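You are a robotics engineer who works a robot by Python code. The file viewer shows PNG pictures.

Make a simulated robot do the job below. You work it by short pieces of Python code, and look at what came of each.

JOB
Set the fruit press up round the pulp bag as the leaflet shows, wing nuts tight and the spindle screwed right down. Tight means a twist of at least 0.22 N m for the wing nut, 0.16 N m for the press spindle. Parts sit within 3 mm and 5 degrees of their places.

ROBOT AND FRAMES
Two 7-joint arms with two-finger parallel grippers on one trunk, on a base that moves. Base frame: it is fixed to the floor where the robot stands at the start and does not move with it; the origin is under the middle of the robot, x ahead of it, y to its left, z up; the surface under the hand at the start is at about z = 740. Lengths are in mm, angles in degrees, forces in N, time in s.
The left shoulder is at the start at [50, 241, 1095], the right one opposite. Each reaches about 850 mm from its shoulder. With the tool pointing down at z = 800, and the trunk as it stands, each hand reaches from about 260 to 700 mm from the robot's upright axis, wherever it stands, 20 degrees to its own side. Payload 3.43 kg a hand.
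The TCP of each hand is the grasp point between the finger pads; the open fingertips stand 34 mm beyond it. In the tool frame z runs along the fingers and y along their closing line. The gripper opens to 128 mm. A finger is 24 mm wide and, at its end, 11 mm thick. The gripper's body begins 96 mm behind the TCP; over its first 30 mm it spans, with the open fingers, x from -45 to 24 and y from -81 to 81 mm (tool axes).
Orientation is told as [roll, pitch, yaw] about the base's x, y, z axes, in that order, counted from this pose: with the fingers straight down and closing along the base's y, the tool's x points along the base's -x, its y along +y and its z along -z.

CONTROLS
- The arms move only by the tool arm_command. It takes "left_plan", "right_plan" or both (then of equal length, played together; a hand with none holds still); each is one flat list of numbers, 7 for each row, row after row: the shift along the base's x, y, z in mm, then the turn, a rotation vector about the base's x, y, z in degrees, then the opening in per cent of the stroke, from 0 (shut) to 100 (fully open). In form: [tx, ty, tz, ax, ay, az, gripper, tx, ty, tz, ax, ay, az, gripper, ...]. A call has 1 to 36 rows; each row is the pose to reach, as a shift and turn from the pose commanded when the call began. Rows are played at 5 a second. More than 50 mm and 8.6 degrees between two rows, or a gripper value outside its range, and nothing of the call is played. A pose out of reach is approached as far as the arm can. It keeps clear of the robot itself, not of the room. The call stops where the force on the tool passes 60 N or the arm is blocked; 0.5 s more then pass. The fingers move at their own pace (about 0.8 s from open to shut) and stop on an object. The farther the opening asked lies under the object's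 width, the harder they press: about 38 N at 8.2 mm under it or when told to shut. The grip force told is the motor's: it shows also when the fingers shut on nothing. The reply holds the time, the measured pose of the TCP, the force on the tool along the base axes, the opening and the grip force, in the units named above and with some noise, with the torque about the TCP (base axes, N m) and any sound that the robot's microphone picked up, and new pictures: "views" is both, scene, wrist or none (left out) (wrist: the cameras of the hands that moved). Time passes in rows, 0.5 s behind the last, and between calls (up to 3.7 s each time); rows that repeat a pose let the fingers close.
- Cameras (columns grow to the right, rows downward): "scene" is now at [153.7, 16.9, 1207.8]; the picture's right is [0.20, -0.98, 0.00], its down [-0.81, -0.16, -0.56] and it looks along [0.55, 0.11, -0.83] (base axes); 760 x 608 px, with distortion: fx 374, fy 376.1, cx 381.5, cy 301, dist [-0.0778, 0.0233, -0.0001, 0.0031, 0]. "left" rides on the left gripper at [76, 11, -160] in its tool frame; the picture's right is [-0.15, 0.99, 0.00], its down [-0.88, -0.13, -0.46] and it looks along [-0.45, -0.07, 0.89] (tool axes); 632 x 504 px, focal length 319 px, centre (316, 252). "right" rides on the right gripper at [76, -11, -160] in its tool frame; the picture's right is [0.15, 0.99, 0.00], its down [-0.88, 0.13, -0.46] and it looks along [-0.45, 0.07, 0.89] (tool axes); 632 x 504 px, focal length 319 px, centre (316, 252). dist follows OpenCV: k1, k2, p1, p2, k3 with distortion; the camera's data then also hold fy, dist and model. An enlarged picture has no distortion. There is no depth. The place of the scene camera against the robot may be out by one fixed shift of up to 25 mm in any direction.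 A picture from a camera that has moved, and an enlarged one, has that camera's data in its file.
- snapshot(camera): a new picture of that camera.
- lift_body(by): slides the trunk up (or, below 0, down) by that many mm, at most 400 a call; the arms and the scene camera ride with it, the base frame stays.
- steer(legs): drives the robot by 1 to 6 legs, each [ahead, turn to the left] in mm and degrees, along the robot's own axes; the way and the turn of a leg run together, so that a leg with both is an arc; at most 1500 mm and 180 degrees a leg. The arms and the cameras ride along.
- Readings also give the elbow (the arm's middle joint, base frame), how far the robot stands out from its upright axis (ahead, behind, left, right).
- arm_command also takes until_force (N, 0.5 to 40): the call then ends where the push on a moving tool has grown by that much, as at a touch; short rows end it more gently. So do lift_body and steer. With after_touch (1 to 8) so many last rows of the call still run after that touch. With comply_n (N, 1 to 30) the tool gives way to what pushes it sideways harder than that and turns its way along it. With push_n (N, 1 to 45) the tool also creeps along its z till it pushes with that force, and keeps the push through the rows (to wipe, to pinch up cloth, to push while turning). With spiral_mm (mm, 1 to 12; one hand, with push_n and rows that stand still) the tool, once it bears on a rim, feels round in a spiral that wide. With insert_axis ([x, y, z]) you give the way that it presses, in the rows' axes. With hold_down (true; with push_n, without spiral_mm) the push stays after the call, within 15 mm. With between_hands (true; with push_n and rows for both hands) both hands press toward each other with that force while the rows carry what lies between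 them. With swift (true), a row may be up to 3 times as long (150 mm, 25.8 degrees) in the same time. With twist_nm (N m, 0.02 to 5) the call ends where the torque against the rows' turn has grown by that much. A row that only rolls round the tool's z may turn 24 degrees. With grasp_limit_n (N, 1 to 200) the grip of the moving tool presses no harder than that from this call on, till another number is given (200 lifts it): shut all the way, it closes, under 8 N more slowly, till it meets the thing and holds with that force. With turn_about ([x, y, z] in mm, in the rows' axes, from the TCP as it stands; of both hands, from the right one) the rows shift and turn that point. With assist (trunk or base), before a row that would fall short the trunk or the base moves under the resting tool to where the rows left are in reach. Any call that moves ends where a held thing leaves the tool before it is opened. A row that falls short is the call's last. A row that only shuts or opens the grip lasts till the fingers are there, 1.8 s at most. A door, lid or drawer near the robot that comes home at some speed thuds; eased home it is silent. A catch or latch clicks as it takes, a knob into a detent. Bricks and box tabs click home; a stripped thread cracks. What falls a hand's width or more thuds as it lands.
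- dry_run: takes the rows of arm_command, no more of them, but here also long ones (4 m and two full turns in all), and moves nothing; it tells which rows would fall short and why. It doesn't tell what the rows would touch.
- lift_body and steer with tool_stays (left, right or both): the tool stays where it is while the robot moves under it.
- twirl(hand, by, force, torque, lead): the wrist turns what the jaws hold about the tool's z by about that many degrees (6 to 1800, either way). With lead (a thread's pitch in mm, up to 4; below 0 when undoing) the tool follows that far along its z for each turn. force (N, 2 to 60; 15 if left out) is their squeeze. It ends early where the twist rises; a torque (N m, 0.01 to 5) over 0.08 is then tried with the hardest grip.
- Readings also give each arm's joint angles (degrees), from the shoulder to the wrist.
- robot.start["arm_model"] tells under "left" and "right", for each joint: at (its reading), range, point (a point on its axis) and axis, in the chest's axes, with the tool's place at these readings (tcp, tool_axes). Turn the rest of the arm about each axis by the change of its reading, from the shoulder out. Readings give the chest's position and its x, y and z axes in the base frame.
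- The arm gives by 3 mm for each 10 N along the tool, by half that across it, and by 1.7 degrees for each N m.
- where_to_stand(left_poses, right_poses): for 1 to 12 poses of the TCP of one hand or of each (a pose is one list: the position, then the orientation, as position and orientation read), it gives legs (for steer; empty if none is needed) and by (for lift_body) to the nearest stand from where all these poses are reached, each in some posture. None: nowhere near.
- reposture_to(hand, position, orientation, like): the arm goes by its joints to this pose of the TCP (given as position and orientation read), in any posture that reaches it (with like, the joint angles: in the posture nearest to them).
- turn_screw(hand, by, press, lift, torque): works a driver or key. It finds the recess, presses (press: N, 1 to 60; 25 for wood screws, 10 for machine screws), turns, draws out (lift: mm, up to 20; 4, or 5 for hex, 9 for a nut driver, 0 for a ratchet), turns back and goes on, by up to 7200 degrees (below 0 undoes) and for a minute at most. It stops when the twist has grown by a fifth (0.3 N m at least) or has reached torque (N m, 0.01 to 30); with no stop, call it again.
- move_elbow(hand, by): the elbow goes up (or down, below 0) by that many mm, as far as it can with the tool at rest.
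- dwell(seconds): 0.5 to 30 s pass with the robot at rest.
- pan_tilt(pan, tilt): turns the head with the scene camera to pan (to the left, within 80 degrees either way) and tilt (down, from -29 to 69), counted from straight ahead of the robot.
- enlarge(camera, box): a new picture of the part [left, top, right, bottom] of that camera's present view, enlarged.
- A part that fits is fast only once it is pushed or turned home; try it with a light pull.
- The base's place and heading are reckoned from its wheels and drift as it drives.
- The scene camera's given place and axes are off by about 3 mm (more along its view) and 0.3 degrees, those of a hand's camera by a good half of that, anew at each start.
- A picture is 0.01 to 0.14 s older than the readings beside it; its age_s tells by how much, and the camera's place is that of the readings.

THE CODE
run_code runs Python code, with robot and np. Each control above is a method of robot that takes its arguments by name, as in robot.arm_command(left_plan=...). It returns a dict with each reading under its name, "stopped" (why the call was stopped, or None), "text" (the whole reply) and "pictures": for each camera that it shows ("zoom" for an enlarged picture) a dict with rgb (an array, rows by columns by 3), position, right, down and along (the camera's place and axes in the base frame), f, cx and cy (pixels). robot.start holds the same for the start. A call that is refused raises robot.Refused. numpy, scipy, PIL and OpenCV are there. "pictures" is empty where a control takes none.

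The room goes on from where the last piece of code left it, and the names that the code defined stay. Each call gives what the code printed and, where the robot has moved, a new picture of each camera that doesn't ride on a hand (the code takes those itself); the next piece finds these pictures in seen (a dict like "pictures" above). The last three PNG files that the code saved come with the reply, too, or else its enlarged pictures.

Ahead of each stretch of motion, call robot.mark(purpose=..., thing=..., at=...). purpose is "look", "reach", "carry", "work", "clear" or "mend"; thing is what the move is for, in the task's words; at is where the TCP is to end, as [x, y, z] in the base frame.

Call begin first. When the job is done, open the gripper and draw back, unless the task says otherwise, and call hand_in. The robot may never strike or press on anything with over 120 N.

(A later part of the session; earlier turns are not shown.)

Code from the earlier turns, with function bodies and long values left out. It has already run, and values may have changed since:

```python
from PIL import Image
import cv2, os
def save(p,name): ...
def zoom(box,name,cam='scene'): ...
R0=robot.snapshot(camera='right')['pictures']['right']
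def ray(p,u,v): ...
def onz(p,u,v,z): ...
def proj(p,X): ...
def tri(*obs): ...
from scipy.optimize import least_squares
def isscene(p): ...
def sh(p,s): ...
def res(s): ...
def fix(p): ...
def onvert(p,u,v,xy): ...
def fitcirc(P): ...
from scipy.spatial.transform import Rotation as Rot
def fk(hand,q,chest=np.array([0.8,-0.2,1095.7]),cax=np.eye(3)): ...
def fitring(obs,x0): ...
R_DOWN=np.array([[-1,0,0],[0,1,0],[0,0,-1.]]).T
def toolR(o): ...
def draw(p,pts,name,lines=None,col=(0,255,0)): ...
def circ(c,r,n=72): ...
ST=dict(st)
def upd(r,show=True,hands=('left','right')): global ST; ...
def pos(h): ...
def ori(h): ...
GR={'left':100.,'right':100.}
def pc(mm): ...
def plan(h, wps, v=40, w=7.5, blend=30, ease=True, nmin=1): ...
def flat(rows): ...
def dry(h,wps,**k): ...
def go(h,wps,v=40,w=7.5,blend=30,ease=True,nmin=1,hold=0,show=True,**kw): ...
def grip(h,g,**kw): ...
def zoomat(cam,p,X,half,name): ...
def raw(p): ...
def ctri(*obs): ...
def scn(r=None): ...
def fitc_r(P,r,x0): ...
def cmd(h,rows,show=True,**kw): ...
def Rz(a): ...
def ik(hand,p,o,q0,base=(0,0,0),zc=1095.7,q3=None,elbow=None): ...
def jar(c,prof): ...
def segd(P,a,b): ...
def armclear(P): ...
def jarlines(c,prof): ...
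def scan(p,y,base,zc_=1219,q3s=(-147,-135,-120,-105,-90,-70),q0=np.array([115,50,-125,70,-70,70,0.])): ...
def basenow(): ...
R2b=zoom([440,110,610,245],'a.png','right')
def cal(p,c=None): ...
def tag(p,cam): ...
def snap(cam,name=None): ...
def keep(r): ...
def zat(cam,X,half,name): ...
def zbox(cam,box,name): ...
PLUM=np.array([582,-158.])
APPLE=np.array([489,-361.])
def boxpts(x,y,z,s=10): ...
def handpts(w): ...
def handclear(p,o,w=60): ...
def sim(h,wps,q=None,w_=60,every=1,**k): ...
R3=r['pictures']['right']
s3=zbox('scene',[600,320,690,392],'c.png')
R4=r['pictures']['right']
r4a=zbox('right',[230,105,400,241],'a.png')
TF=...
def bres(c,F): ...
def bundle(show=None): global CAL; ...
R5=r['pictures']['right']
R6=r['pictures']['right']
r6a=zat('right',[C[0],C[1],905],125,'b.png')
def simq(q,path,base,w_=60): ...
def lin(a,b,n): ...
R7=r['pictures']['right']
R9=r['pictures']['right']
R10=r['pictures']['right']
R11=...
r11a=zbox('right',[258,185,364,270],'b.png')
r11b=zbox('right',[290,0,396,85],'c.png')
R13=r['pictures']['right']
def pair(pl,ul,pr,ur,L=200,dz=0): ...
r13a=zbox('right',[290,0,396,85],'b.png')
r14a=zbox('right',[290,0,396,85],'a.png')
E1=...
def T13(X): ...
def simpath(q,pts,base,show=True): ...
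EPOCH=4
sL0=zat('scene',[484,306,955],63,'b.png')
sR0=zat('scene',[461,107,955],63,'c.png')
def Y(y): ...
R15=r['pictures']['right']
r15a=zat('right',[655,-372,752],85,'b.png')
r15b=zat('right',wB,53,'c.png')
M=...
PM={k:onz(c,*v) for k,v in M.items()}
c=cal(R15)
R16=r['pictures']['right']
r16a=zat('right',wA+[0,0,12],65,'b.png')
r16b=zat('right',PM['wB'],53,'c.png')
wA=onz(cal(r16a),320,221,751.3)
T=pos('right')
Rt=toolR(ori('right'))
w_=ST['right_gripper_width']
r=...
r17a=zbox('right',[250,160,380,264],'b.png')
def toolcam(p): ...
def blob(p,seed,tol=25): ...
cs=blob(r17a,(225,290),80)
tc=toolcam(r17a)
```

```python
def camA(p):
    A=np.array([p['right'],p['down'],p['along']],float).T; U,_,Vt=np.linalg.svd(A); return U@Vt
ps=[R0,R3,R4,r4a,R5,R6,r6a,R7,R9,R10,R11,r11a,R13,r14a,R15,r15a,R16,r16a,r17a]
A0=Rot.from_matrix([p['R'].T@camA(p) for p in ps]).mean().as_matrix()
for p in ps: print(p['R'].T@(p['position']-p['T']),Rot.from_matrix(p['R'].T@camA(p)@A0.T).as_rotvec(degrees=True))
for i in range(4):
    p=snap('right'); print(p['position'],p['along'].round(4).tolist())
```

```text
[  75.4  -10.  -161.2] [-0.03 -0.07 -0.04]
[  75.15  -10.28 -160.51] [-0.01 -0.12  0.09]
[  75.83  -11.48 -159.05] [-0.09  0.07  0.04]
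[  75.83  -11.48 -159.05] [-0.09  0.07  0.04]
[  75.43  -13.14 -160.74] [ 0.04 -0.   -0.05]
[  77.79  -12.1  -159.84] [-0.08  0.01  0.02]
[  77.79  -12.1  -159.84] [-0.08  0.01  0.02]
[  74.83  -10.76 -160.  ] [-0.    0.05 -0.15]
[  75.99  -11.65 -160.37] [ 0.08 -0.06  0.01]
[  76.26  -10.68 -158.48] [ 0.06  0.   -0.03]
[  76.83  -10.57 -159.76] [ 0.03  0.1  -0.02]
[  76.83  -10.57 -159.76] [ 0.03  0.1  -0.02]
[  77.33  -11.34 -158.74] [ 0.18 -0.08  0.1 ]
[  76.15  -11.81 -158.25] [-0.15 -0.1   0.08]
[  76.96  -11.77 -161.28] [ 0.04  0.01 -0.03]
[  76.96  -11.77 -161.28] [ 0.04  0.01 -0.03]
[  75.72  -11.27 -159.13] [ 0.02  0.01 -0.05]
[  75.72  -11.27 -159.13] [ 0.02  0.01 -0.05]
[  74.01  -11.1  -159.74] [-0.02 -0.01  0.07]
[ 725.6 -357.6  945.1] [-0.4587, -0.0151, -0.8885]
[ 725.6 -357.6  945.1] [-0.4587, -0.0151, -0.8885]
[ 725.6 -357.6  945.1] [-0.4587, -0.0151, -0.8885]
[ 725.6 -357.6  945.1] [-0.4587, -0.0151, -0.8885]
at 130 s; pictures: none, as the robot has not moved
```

```python
CO=np.array([76.1,-11.2,-159.8])
def campose(p):
    R=camA(p)@A0.T; return np.array(p['position'])-R@CO,R
def sync():
    p=robot.snapshot(camera='right')['pictures']['right']; T,R=campose(p)
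    ST['right_position']=[round(float(x),2) for x in T]; ST['right_orientation']=[round(float(x),2) for x in Rot.from_matrix(R@R_DOWN.T).as_euler('xyz',degrees=True)]
_upd=upd
def upd(r,show=True,hands=('right',)):
    _upd(r,False); rd=r.get('right_position'); sync()
    if show:
        print('t',r.get('t'),'stopped:',r.get('stopped'))
        for h in hands: print(' ',h,ST[h+'_position'],ST[h+'_orientation'],'F',ST[h+'_contact_force'],'M',ST[h+'_wrist_torque'],'w',ST[h+'_gripper_width'],'g',ST[h+'_grasp_force'],'\n    q',ST[h+'_joint angles'],'elbow',ST[h+'_elbow'],'read',rd)
        for k,v in r.items():
            if k not in robot.start and not k.startswith(('stopped in','left_mean','stops so')): print('  ',k,':',v)
    return r
def tag(p,cam):
    p['cam']=cam;p['ep']=EPOCH;p['hd']=ST['robot x, y, heading'][2]
    if cam=='right': p['T'],p['R']=campose(p)
    return p
for p in ps+[r11b,r13a,r15b,r16b]: p['T'],p['R']=campose(p)
TF+=[(r16a,183,197,12,-16.9),(r16a,458,238,12,16.9)]
bundle(['studR','studL','shR'])
sync(); print(pos('right'),ori('right'))
tc=toolcam(r17a); print(tc['position'],onz(tc,173,181,34),onz(tc,447,223,34))
for z in (30,32,34): print(z,fitcirc([onz(tc,u,v,z) for u,v in cs[0][::5]])[:2])
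```

```text
[0.06, 0.45, 1.38, -0.04, -0.16, 0.01, 2.63, 1.01, 4.48, 0.07, 0.06, -0.09, -0.89, 2.15, -1.58, -0.04, -0.3, 0.24, 5.32, 10.72, -3.0, 7.57, -1.2, -0.36, 1.56, 0.01, -0.12, 0.81, -0.31]
studR [467.29 116.01 962.83] [1.17 0.18 0.2  0.87 1.13 0.59 0.55 0.15 0.42 0.34]
studL [488.04 314.08 963.48] [0.57 0.29 0.81 0.42 0.5  0.03 0.18]
shR [467.27 115.99 927.47] [0.96 0.46 0.36 0.77 1.35 0.59 0.47 0.54 0.07 0.31]
[ 648.18 -360.13  785.56] [ -0.08  -0.21 173.73]
[  73.58   -8.17 -156.27] [ 12.04 -17.96  34.  ] [11.7  17.49 34.  ]
30 (array([ 0.64, -1.5 ]), np.float64(11.781487356030116))
32 (array([-0.14, -1.43]), np.float64(11.907984090619916))
34 (array([-0.93, -1.36]), np.float64(12.03448082520971))
at 130 s; pictures: none, as the robot has not moved
```

```python
r=cmd('right',[[0,0.5,-0.5,0,0,0,GR['right']],[0,0.5,-0.5,0,0,0,0]],grasp_limit_n=16,views='wrist'); save(r['pictures']['right'],'a.png')
r18a=zbox('right',[250,160,380,264],'b.png')
```

```text
t 131.7 stopped: None
  right [648.65, -359.26, 786.38] [-0.01, -0.06, 173.56] F [1.1, 1.3, 0.0] M [0.02, 0.01, 0.06] w 21.7 g 15.0 
    q [82.4, 127.6, -132.6, 75.8, -68.3, 45.2, 5.8] elbow [431.8, -340.2, 1226.6] read [650.2, -359.8, 785.8]
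   right joints allow a turn about the tool's z of : [220.0, -180.0]
at 132 s; pictures: scene, a.png, b.png
```

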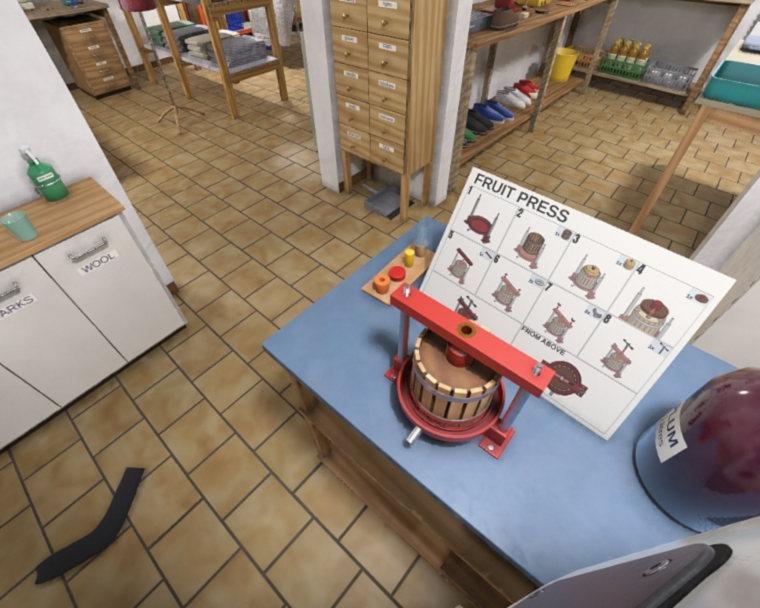

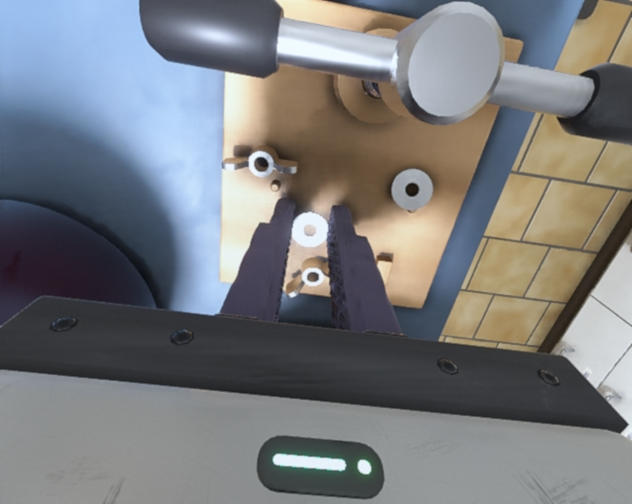

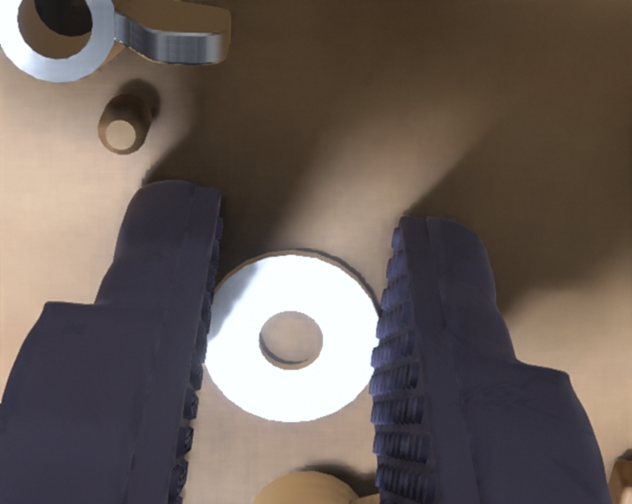

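```python
robot.mark(purpose='carry',thing='washer',at=[467,113,982])
T=pos('right')
r=go('right',[(T+[1,0,28],None,None)],v=10,views='wrist'); save(r['pictures']['right'],'a.png')
r19a=zbox('right',[250,160,380,264],'b.png')
```

```text
t 133.0 stopped: None
  right [651.54, -358.93, 813.99] [0.05, -0.21, 173.6] F [-0.8, -0.5, -0.5] M [0.0, 0.0, 0.05] w 21.7 g 14.7 
    q [77.0, 129.6, -126.5, 79.0, -67.8, 47.4, 6.4] elbow [424.7, -342.4, 1248.0] read [651.1, -359.3, 814.2]
   right joints allow a turn about the tool's z of : [230.0, -180.0]
at 133 s; pictures: scene, a.png, b.png
```

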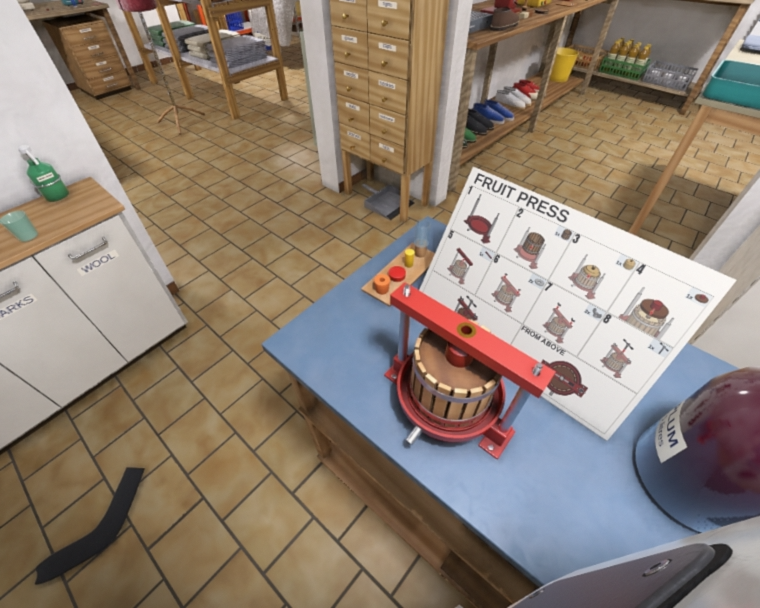

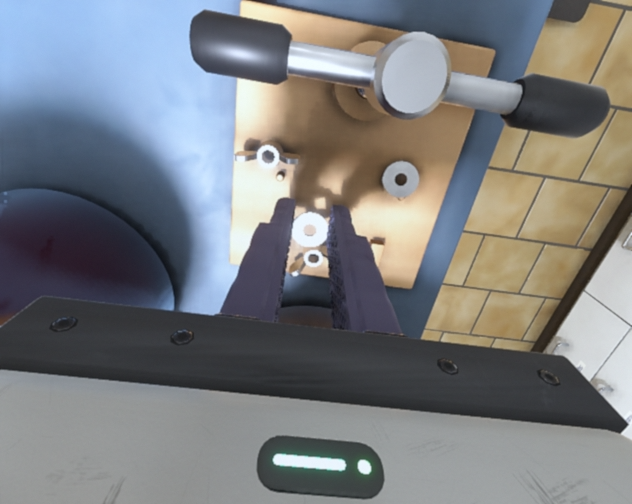

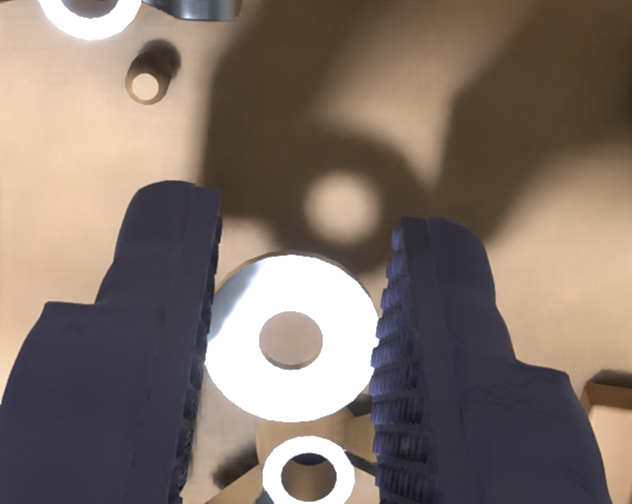

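```python
offW=onz(toolcam(r19a),291,340,33); print(offW)
SR=np.array([466.8,112.5,962.5]); yR=190
pH=SR-toolR([0,0,yR])@offW+[0,0,11]
wp=[([657,-356,1030],[0,0,Y(176)],None),([698,-165,1075],[0,0,Y(182)],None),([630,15,1075],[0,0,Y(187)],None),([pH[0],pH[1],1055],[0,0,Y(yR)],None),(pH,None,None)]
sim('right',wp,blend=60,every=4)
r=go('right',wp,blend=60,views='wrist'); R20=r['pictures']['right']; save(R20,'a.png')
r20a=zbox('right',[250,160,380,264],'b.png'); s20=zat('scene',[461,107,968],63,'c.png')
```

```text
[-7.02 -0.13 33.  ]
[ 652. -359.  829.    0.   -0.  174.] e 0 [  75  130 -123   80  -68   49    7] [ 422 -341 1257] ('apple', 66) ('plum', 34)
[ 656. -357.  975.    0.   -0.  175.] e 0 [ 61 141 -99  87 -64  65   5] [ 380 -339 1328] ('plum', 159) ('apple', 77)
[ 680. -247. 1056.    0.    0.  179.] e 0 [ 49 141 -78  96 -60  73  17] [ 397 -311 1371] ('plum', 159) ('plum', 49)
[ 673.  -99. 1075.    0.    0.  184.] e 0 [ 38 134 -56 107 -59  74  37] [ 442 -275 1386] ('plum', 165) ('leaf', 48)
[ 599.   33. 1071.    0.    0.  188.] e 0 [ 24 128 -32 121 -60  71  62] [ 483 -231 1394] ('plum', 191) ('plum', 107)
[ 477.  112. 1042.    0.    0.  190.] e 0 [ -1 132  -2 137 -60  59  90] [ 505 -149 1424] ('plum', 221) ('plum', 195)
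[ 474.  114. 1006.    0.    0.  190.] e 0 [ -9 132  -2 138 -67  52  95] [ 517 -125 1420] ('plum', 219) ('plum', 196)
23 rows: every row is in reach
t 138.1 stopped: None
  right [472.82, 114.21, 1006.41] [-0.02, 0.14, -169.87] F [1.0, 1.0, -0.1] M [0.0, -0.02, 0.01] w 21.7 g 14.8 
    q [-9.0, 129.6, -0.3, 138.4, -68.8, 54.7, 96.9] elbow [526.0, -128.4, 1411.4] read [471.4, 113.4, 1006.5]
   right joints allow a turn about the tool's z of : [80.0, -270.0]
at 138 s; pictures: scene, a.png, b.png, c.png
```

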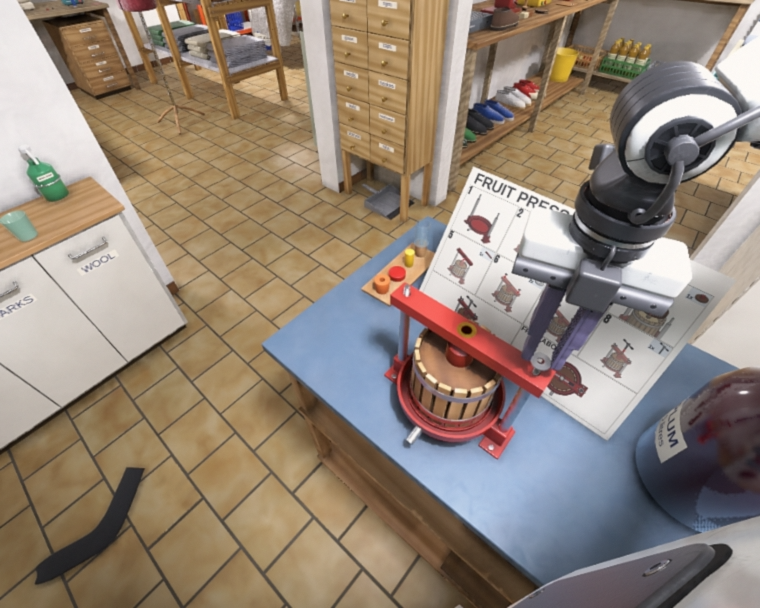

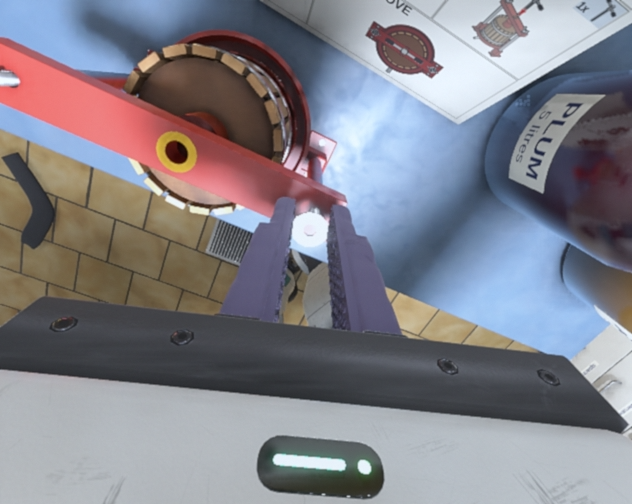

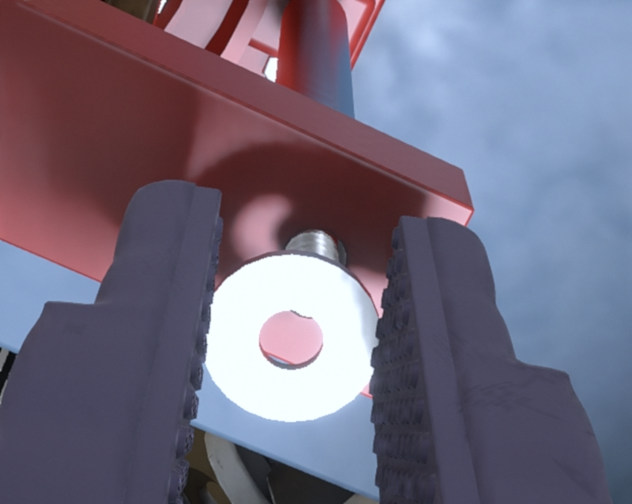

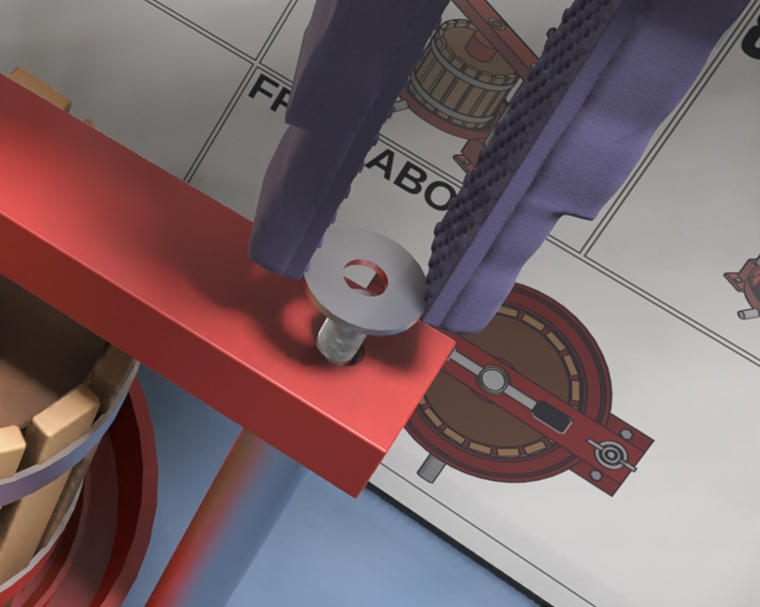

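```python
w3=ctri((r20a,291,340),(s20,366,278)); st3=ctri((r20a,306,293),(sR0,376,270)); cn=ctri((r20a,474,211),(s20,455,343)); print(w3,st3,cn)
print(onz(cal(r20a),315,256,945.3),onz(cal(r20a),306,293,962.5),pos('right')+toolR(ori('right'))@offW)
print(onz(cal(sR0),376,270,962.5),onz(cal(s20),366,278,973.4),onz(cal(sR0),472,309,945.3),onz(cal(s20),455,343,945.3))
r20b=zat('right',[476,211,945],53,'a.png')
Image.fromarray(r20a['rgb']).crop((230,200,390,400)).resize((800,1000),Image.LANCZOS).save('b.png')
```

```text
(array([464.17, 111.56, 968.96]), [1.0508200394248124, 1.05082003942482]) (array([466.81, 110.44, 956.89]), [1.0088224202461624, 1.0088224202461844]) (array([481.35,  89.18, 941.05]), [0.7950735797957234, 0.795073579795739])
[468.47 110.71 945.3 ] [468.88 112.1  962.5 ] [465.97 113.13 973.39]
[462.49 109.72 962.5 ] [460.71 110.73 973.4 ] [477.98  89.18 945.3 ] [478.14  88.82 945.3 ]
at 138 s; pictures: a.png, b.png
```

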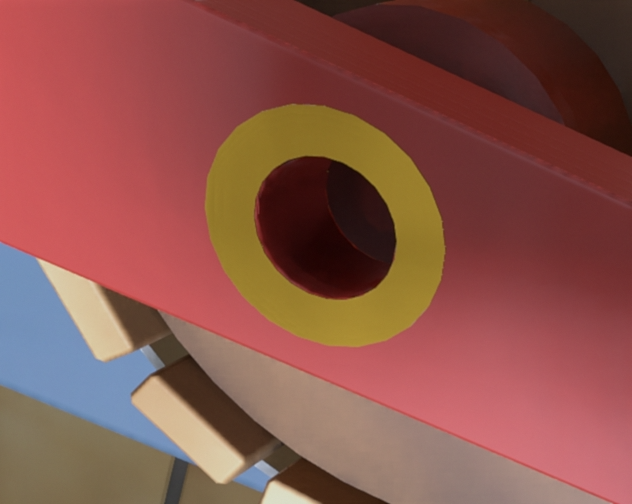

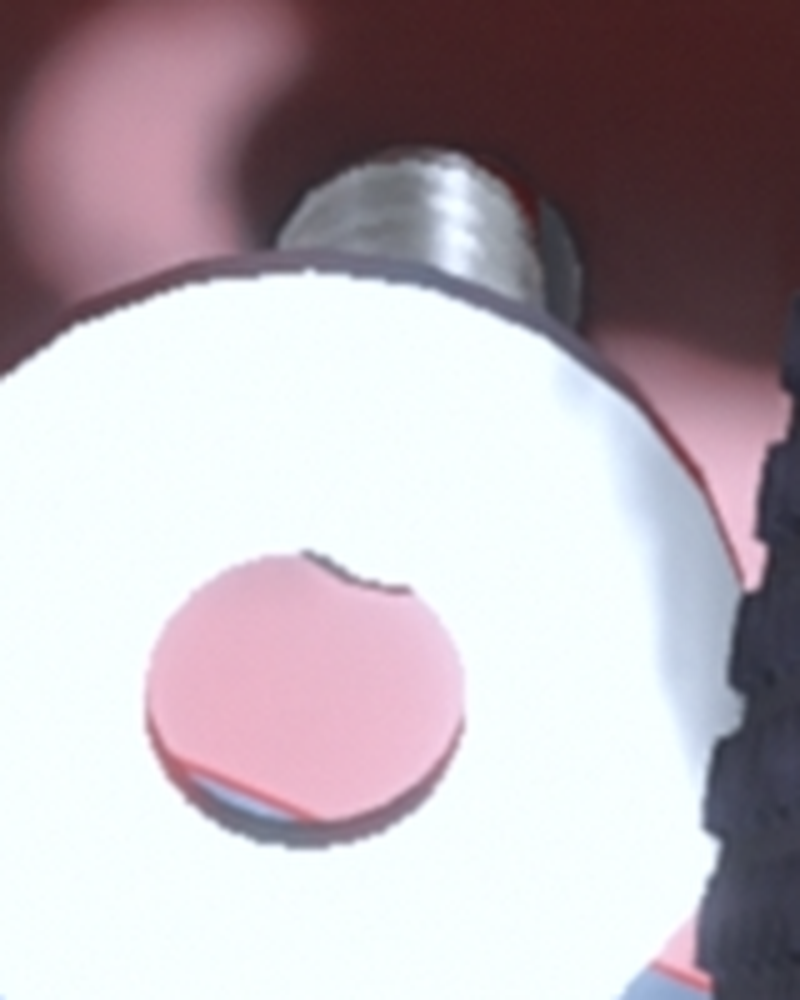

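```python
T0=pos('right'); TR_=T0+[2.5,-1.1,0]
r=cmd('right',[[1.6,-0.7,-4,0,0,0,0],[2.5,-1.1,-7,0,0,0,0]])
r21a=zbox('right',[258,185,364,270],'b.png'); s21=zat('scene',[461,107,968],63,'c.png')
print(TR_-pos('right'))
```

```text
t 138.9 stopped: None
  right [474.69, 113.1, 1000.04] [0.03, 0.2, -169.95] F [-0.1, 0.0, -0.5] M [0.03, -0.01, -0.02] w 21.7 g 14.3 
    q [-9.7, 129.2, -1.6, 138.3, -70.3, 53.8, 96.8] elbow [527.2, -129.1, 1405.6] read [474.2, 111.9, 999.8]
   right joints allow a turn about the tool's z of : [80.0, -270.0]
[0.63 0.01 6.37]
at 139 s; pictures: scene, b.png, c.png
```

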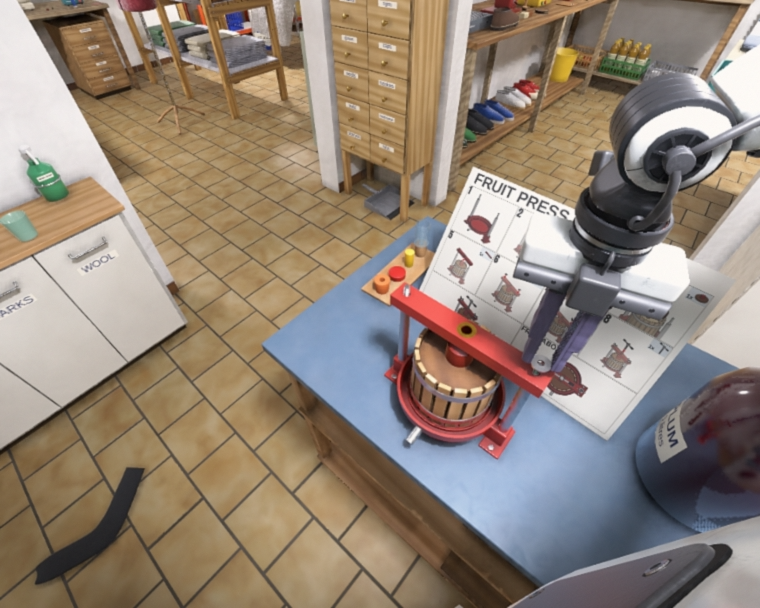

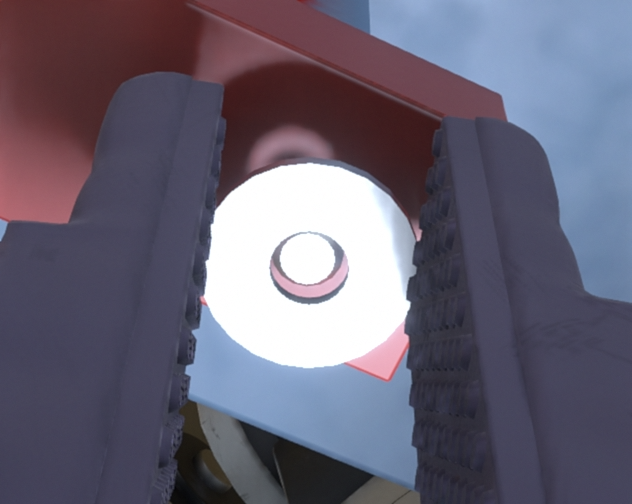

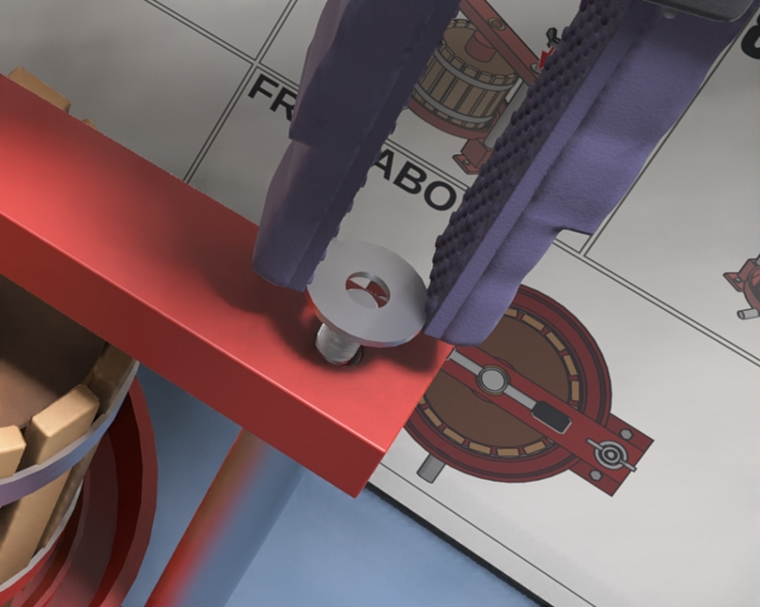

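```python
w3=ctri((r21a,309.5,267),(s21,368,290)); st3=ctri((r21a,307,258.5),(s21,359,304)); print(w3,st3); d=st3[0]-w3[0]; print(d)
SR=onz(cal(r21a),307,258.5,962.5); print(SR)
if np.linalg.norm(d[:2])<1.8:
    r=cmd('right',[[d[0],d[1],-z,0,0,0,0] for z in (1,2.5,4,5.5,7,9,11.5,14,16.5,18.5,20,21.5,23)],until_force=3)
    r22a=zbox('right',[258,185,364,270],'b.png'); s22=zat('scene',[461,107,958],63,'c.png')
```

```text
(array([466.35, 110.27, 962.94]), [1.2575452464375345, 1.2575452464375418]) (array([465.49, 110.42, 958.63]), [1.200184987255487, 1.200184987255518])
[-0.86  0.15 -4.31]
[467.03 112.06 962.5 ]
t 141.8 stopped: stopped in row 12 (right hand): the force on the tool changed by as much as was asked; the commanded pose now lies on the row's line, as far along as the tool got
  right [474.37, 112.62, 982.16] [0.11, 0.05, -169.8] F [0.6, -0.2, -0.3] M [0.03, -0.05, 0.01] w 21.7 g 14.8 
    q [-13.9, 129.3, -1.5, 138.6, -74.2, 50.8, 99.5] elbow [531.5, -114.7, 1405.3] read [474.4, 113.0, 981.1]
   right joints allow a turn about the tool's z of : [80.0, -270.0]
at 142 s; pictures: scene, b.png, c.png
```

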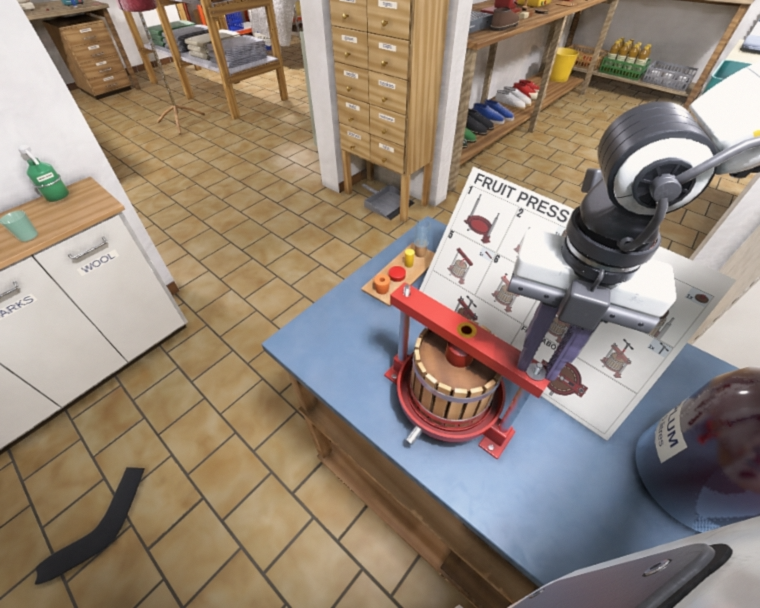

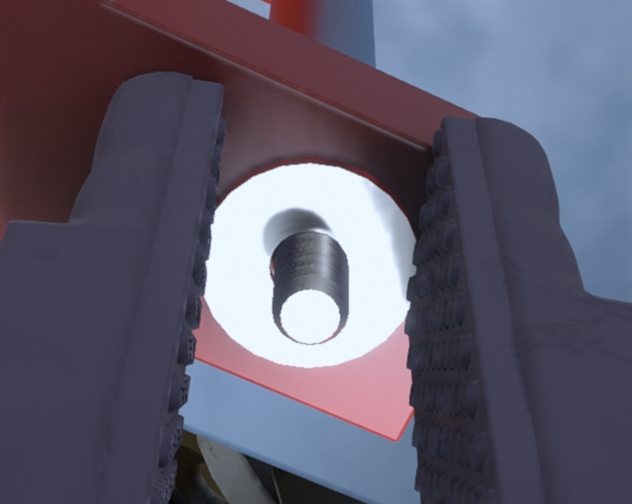

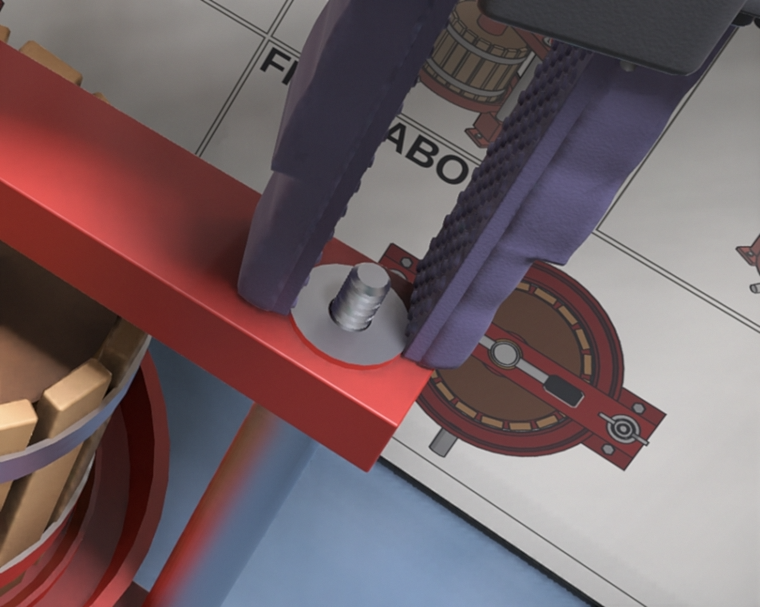

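```python
c1=blob(s3,(395,180),14)[0]; c2=blob(R2b,(295,285),22)[0]; c3=blob(r16b,(250,240),28)[0]; c4=blob(r15b,(265,250),28)[0]
im=np.ascontiguousarray(s3['rgb']).copy(); cv2.polylines(im,[c1.astype(np.int32)],True,(255,0,0),1); im2=np.ascontiguousarray(r16b['rgb']).copy(); cv2.polylines(im2,[c3.astype(np.int32)],True,(255,0,0),1)
Image.fromarray(np.hstack([im[100:400,300:600],im2[100:400,170:470]])).save('a.png')
def fitdisc(obs,c0,rad=12,n0=(0.3,0.1)):
    def res(x):
        n=np.r_[x[3:5],1];n/=np.linalg.norm(n);out=[]
        for p,pts in obs:
            for u,v in pts:
                o,d=ray(p,u,v);X=o+d*((x[:3]-o)@n)/(d@n);out.append(np.linalg.norm(X-x[:3])-x[5])
        return np.r_[out,(x[5]-rad)*2]
    f=least_squares(res,np.r_[c0,n0,rad],loss='soft_l1',f_scale=.1); n=np.r_[f.x[3:5],1];n/=np.linalg.norm(n)
    return f.x[:3],np.degrees(np.arccos(n[2])),np.degrees(np.arctan2(n[1],n[0])),f.x[5],np.std(f.fun)
print(fitdisc([(cal(s3),c1[::4]),(cal(R2b),c2[::3])],E1['wB'][0]))
print(fitdisc([(cal(r16b),c3[::8]),(cal(r15b),c4[::6])],PM['wB']))
print(onz(cal(r16b),318,250.5,755.6),onz(cal(r15b),311,255,755.6))
```

```text
(array([ 676.2 , -412.18,  756.26]), np.float64(22.966858805862884), np.float64(7.211624216032362), np.float64(11.544043064365338), np.float64(0.23361566999572023))
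(array([ 671.17, -419.56,  750.99]), np.float64(22.91831820216433), np.float64(6.92786862164901), np.float64(12.193432346051555), np.float64(0.11986536538951366))
[ 672.3  -418.24  755.6 ] [ 671.94 -418.67  755.6 ]
at 142 s; pictures: a.png
```

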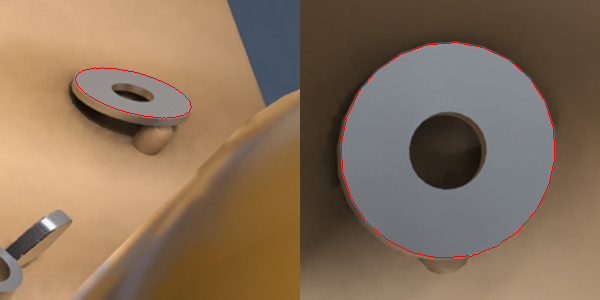

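```python
robot.mark(purpose='clear',thing='washer',at=[480,108,1050])
r=grip('right',pc(36))
wB=np.array([672.0,-418.4,755.6]); T=pos('right')
robot.mark(purpose='reach',thing='washer',at=[672,-418,787])
wp=[(T+[0,0,72],None,None),([630,15,1075],None,None),([698,-165,1075],None,None),([675,-410,1020],[0,0,Y(187)],None),([wB[0],wB[1],812],None,None)]
sim('right',wp,blend=60,every=4)
r=go('right',wp,blend=60,views='wrist'); R23=r['pictures']['right']; save(R23,'a.png')
r23a=zbox('right',[250,150,380,254],'b.png'); s23=zat('scene',[461,107,958],63,'c.png')
```

```text
t 142.5 stopped: None
  right [474.54, 112.78, 982.16] [0.1, 0.04, -169.83] F [0.0, 0.0, 0.8] M [0.01, 0.01, 0.0] w 35.8 g 0.0 
    q [-13.9, 129.3, -1.5, 138.6, -74.2, 50.8, 99.5] elbow [531.5, -114.7, 1405.3] read [474.5, 113.2, 981.1]
   right_mean force : [-0.15, -0.19, 0.14]
   right joints allow a turn about the tool's z of : [80.0, -270.0]
[ 475.  113.  998.    0.    0. -170.] e 0 [-10 129  -1 138 -71  54  97] [ 528 -127 1407] ('plum', 210) ('plum', 188)
[ 566.   55. 1066.    0.    0. -170.] e 0 [ 20 128 -25 126 -60  70  68] [ 489 -219 1398] ('plum', 199) ('plum', 129)
[ 660.  -66. 1075.    0.    0. -170.] e 0 [ 35 133 -51 110 -59  73  37] [ 451 -266 1389] ('plum', 170) ('leaf', 50)
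[ 693. -218. 1063.    0.    0. -171.] e 0 [ 47 138 -73  96 -60  74  11] [ 414 -303 1372] ('plum', 161) ('plum', 55)
[ 679. -371. 1027.    0.    0. -172.] e 0 [ 59 140 -92  78 -61  74 -11] [ 389 -333 1335] ('plum', 196) ('apple', 115)
[ 673. -415.  886.    0.    0. -173.] e 0 [  76  132 -116   67  -65   62  -18] [ 413 -345 1256] ('apple', 103) ('spindle', 28)
[ 672. -418.  812.    0.    0. -173.] e 0 [  89  128 -130   60  -66   56  -21] [ 430 -340 1208] ('apple', 52) ('spindle', 27)
24 rows: every row is in reach
t 148.0 stopped: None
  right [671.37, -418.32, 809.96] [0.01, -0.12, -172.81] F [0.8, -0.5, -0.2] M [0.01, -0.06, 0.02] w 35.8 g 0.1 
    q [88.9, 127.7, -130.8, 59.3, -65.1, 55.7, -21.3] elbow [432.2, -339.4, 1209.2] read [673.1, -418.9, 810.3]
   right joints allow a turn about the tool's z of : [230.0, -150.0]
at 148 s; pictures: scene, a.png, b.png, c.png
```

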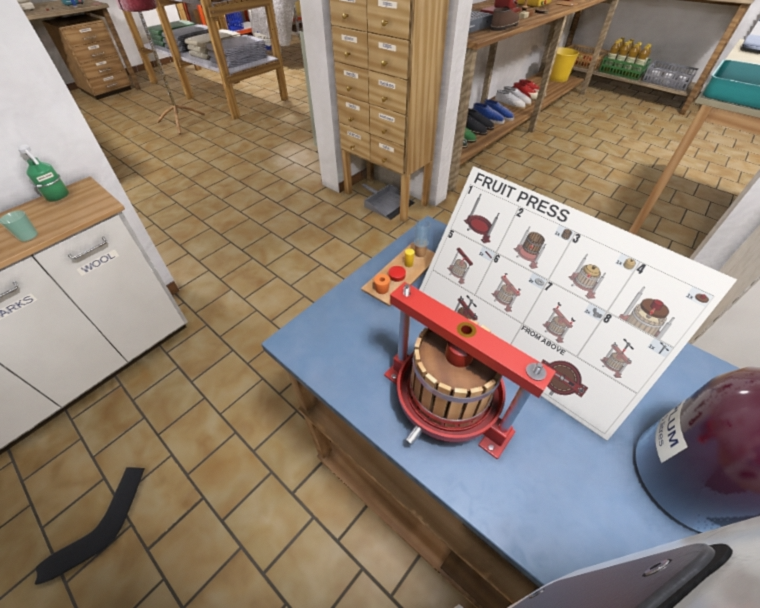

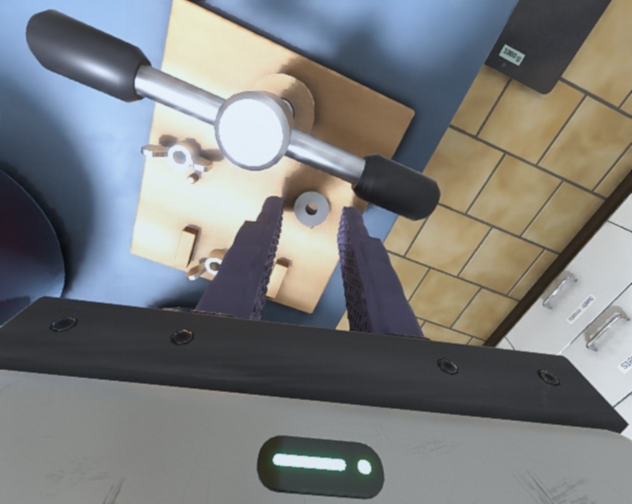

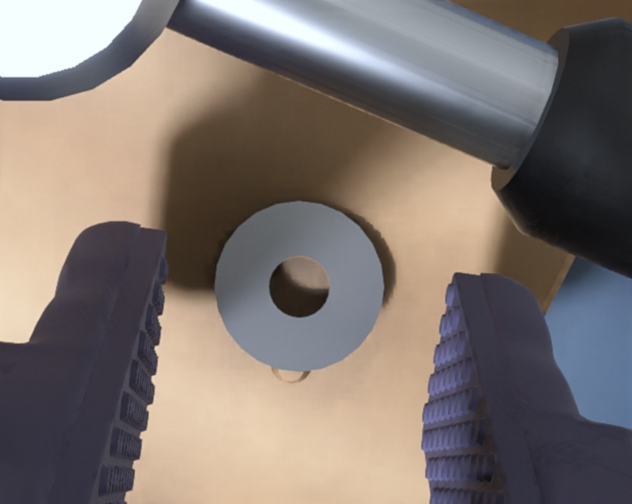

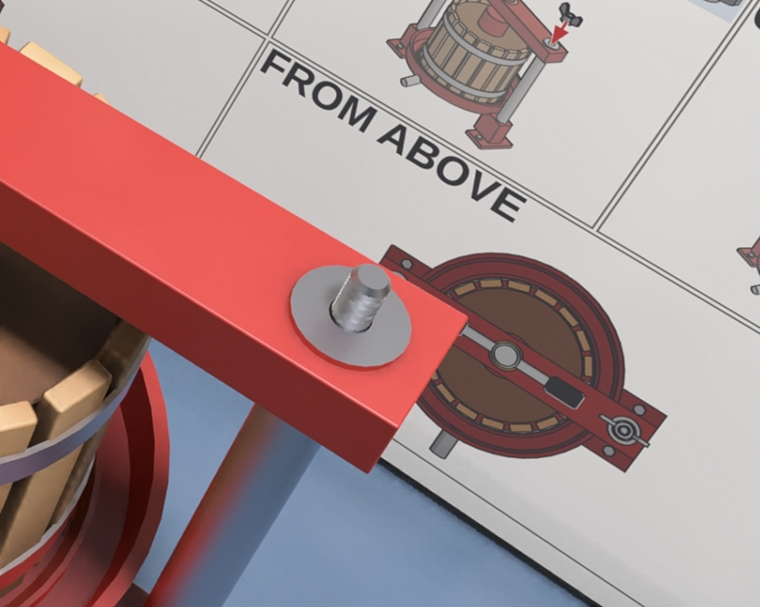

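```python
wB=onz(cal(r23a),299.5,286.5,755.6); print(wB)
r=go('right',[([wB[0]-0.5,wB[1],788.3],None,pc(31))],v=6,until_force=4)
if not r['stopped']:
    r=grip('right',0,grasp_limit_n=16,views='wrist'); save(r['pictures']['right'],'a.png')
r24a=zbox('right',[250,160,380,264],'b.png')
```

```text
[ 670.99 -418.16  755.6 ]
t 149.5 stopped: None
  right [672.41, -418.33, 788.74] [0.14, -0.08, -172.82] F [-0.5, -0.6, 0.6] M [0.08, 0.0, 0.0] w 32.7 g 0.0 
    q [93.3, 126.7, -135.2, 56.5, -65.1, 54.5, -22.4] elbow [438.1, -335.0, 1194.4] read [672.1, -418.5, 789.9]
   right joints allow a turn about the tool's z of : [200.0, -150.0]
t 150.7 stopped: None
  right [672.33, -418.43, 788.73] [0.14, -0.08, -172.82] F [0.0, 0.4, -0.5] M [0.01, -0.02, 0.01] w 21.5 g 14.4 
    q [93.3, 126.7, -135.2, 56.5, -65.1, 54.5, -22.4] elbow [438.1, -335.0, 1194.4] read [672.1, -418.6, 789.9]
   right_mean force : [-0.18, -0.17, -0.17]
   right joints allow a turn about the tool's z of : [200.0, -150.0]
at 151 s; pictures: scene, a.png, b.png
```

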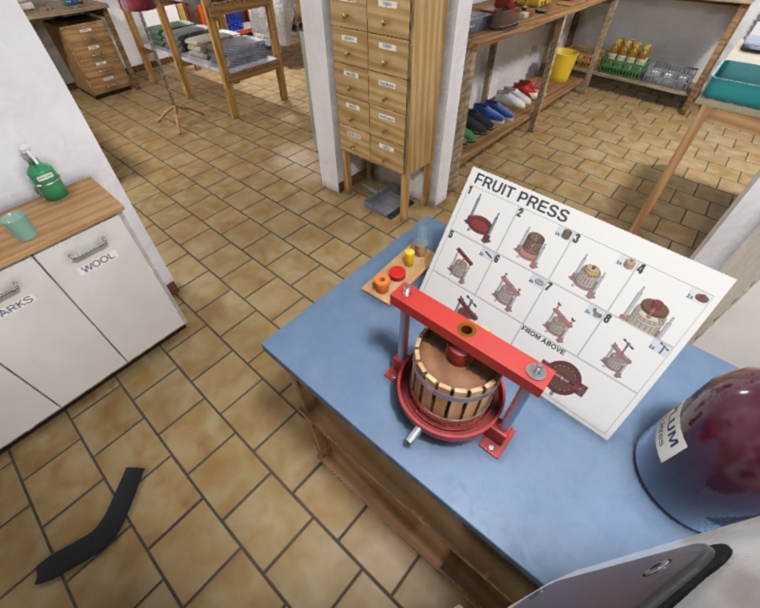

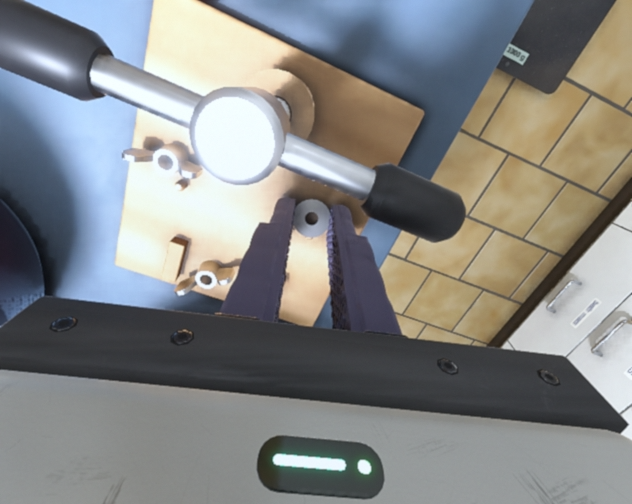

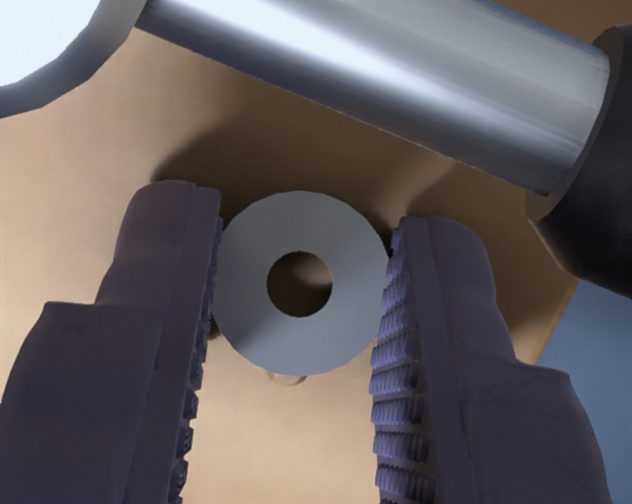

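```python
offW=onz(toolcam(r24a),300,284,33.1); print(offW)
CB=onz(cal(r20b),325,226,945.3); print('bush',CB)
SL=SR+(onz(cal(sL0),379,277,962.5)-onz(cal(sR0),376,270,962.5)); print(SL,2*CB-SR)
oL=np.array([0,23,222.]); pH=SL-toolR(oL)@offW+[0,0,14]; T=pos('right')
wp=[(T+[0,0,40],None,None),([675,-410,1020],None,None),([698,-165,1078],[0,4,Y(195)],None),([640,40,1078],[0,12,Y(207)],None),([pH[0],pH[1],1055],[0,23,Y(222)],None),(pH,None,None)]
sim('right',wp,blend=60,every=4)
robot.mark(purpose='carry',thing='washer',at=[float(pH[0]),float(pH[1]),985.])
r=go('right',wp[:1],v=14,views='wrist'); r25a=zbox('right',[250,160,380,264],'b.png')
```

```text
[ 0.97 -0.07 33.1 ]
bush [479.42 210.59 945.3 ]
[490.43 311.27 962.5 ] [491.81 309.12 928.1 ]
[ 672. -418.  804.    0.   -0. -173.] e 0 [  90  127 -132   59  -65   55  -22] [ 434 -337 1205] ('apple', 48) ('spindle', 30)
[ 674. -413.  953.    0.   -0. -173.] e 0 [  68  136 -105   71  -63   68  -18] [ 401 -342 1293] ('apple', 153) ('spindle', 63)
[ 685. -307. 1044.    0.    2. -170.] e 0 [ 54 142 -85  89 -61  72  -4] [ 387 -324 1354] ('plum', 175) ('plum', 69)
[ 691. -154. 1076.    0.    5. -164.] e 0 [ 45 138 -65 104 -62  70  16] [ 414 -296 1379] ('plum', 160) ('plum', 62)
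[ 652.   -3. 1078.    0.   10. -155.] e 0 [ 35 132 -44 120 -67  65  38] [ 454 -263 1389] ('plum', 176) ('leaf', 61)
[ 581.  137. 1070.    0.   16. -147.] e 0 [  6 127  -9 129 -76  59  65] [ 510 -179 1404] ('plum', 209) ('leaf', 134)
[ 500.  270. 1057.    0.   22. -140.] e 0 [-25 147  22 125 -79  47  86] [ 494  -24 1449] ('plum', 246) ('leaf', 217)
[ 480.  302. 1007.    0.   23. -138.] e 0 [-41 147  31 123 -94  50  99] [ 519   28 1408] ('plum', 239) ('leaf', 214)
28 rows: every row is in reach
t 152.0 stopped: None
  right [671.47, -418.97, 829.64] [0.16, -0.16, -172.94] F [-1.2, -0.6, -1.1] M [0.01, 0.03, -0.01] w 21.5 g 13.6 
    q [85.7, 129.2, -126.2, 61.9, -66.3, 57.5, -20.1] elbow [428.0, -343.1, 1221.6] read [671.8, -418.3, 829.3]
   right joints allow a turn about the tool's z of : [240.0, -150.0]
at 152 s; pictures: scene, b.png
```

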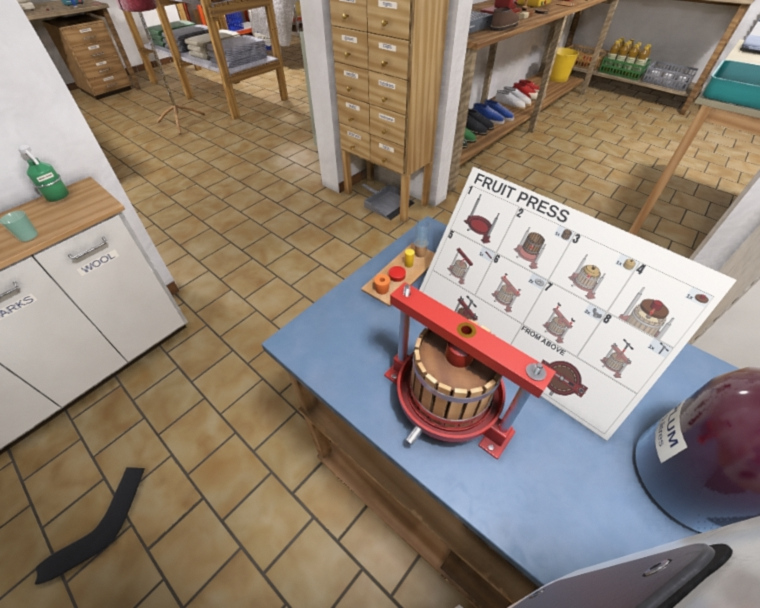

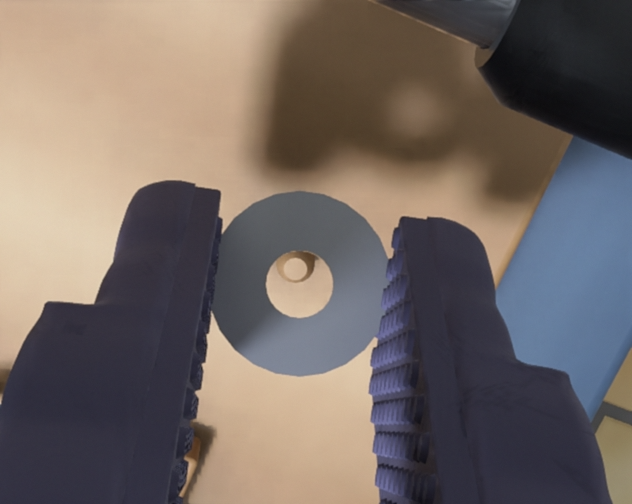

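```python
SL=np.array([491,310.3,962.5]); oL=np.array([0,23,215.]); pH=SL-toolR(oL)@offW+[0,0,14]
wp=[([675,-410,1020],None,None),([698,-165,1078],[0,4,Y(195)],None),([640,40,1078],[0,12,Y(204)],None),([pH[0],pH[1],1050],[0,23,Y(215)],None),(pH,None,None)]
dry('right',wp,blend=60)
r=go('right',wp,blend=60,views='wrist'); R26=r['pictures']['right']; save(R26,'a.png')
r26a=zbox('right',[258,175,364,260],'b.png'); s26=zat('scene',[486,308,968],63,'c.png')
```

```text
27 rows: every row is in reach
t 157.8 stopped: None
  right [478.95, 302.03, 1006.51] [-0.2, 23.18, -144.91] F [0.4, 0.0, -0.2] M [0.04, -0.01, 0.01] w 21.5 g 13.9 
    q [-48.9, 141.6, 42.2, 122.0, -96.9, 62.3, 104.8] elbow [544.3, 30.6, 1372.8] read [479.5, 301.9, 1006.9]
   right joints allow a turn about the tool's z of : [70.0, -270.0]
at 158 s; pictures: scene, a.png, b.png, c.png
```

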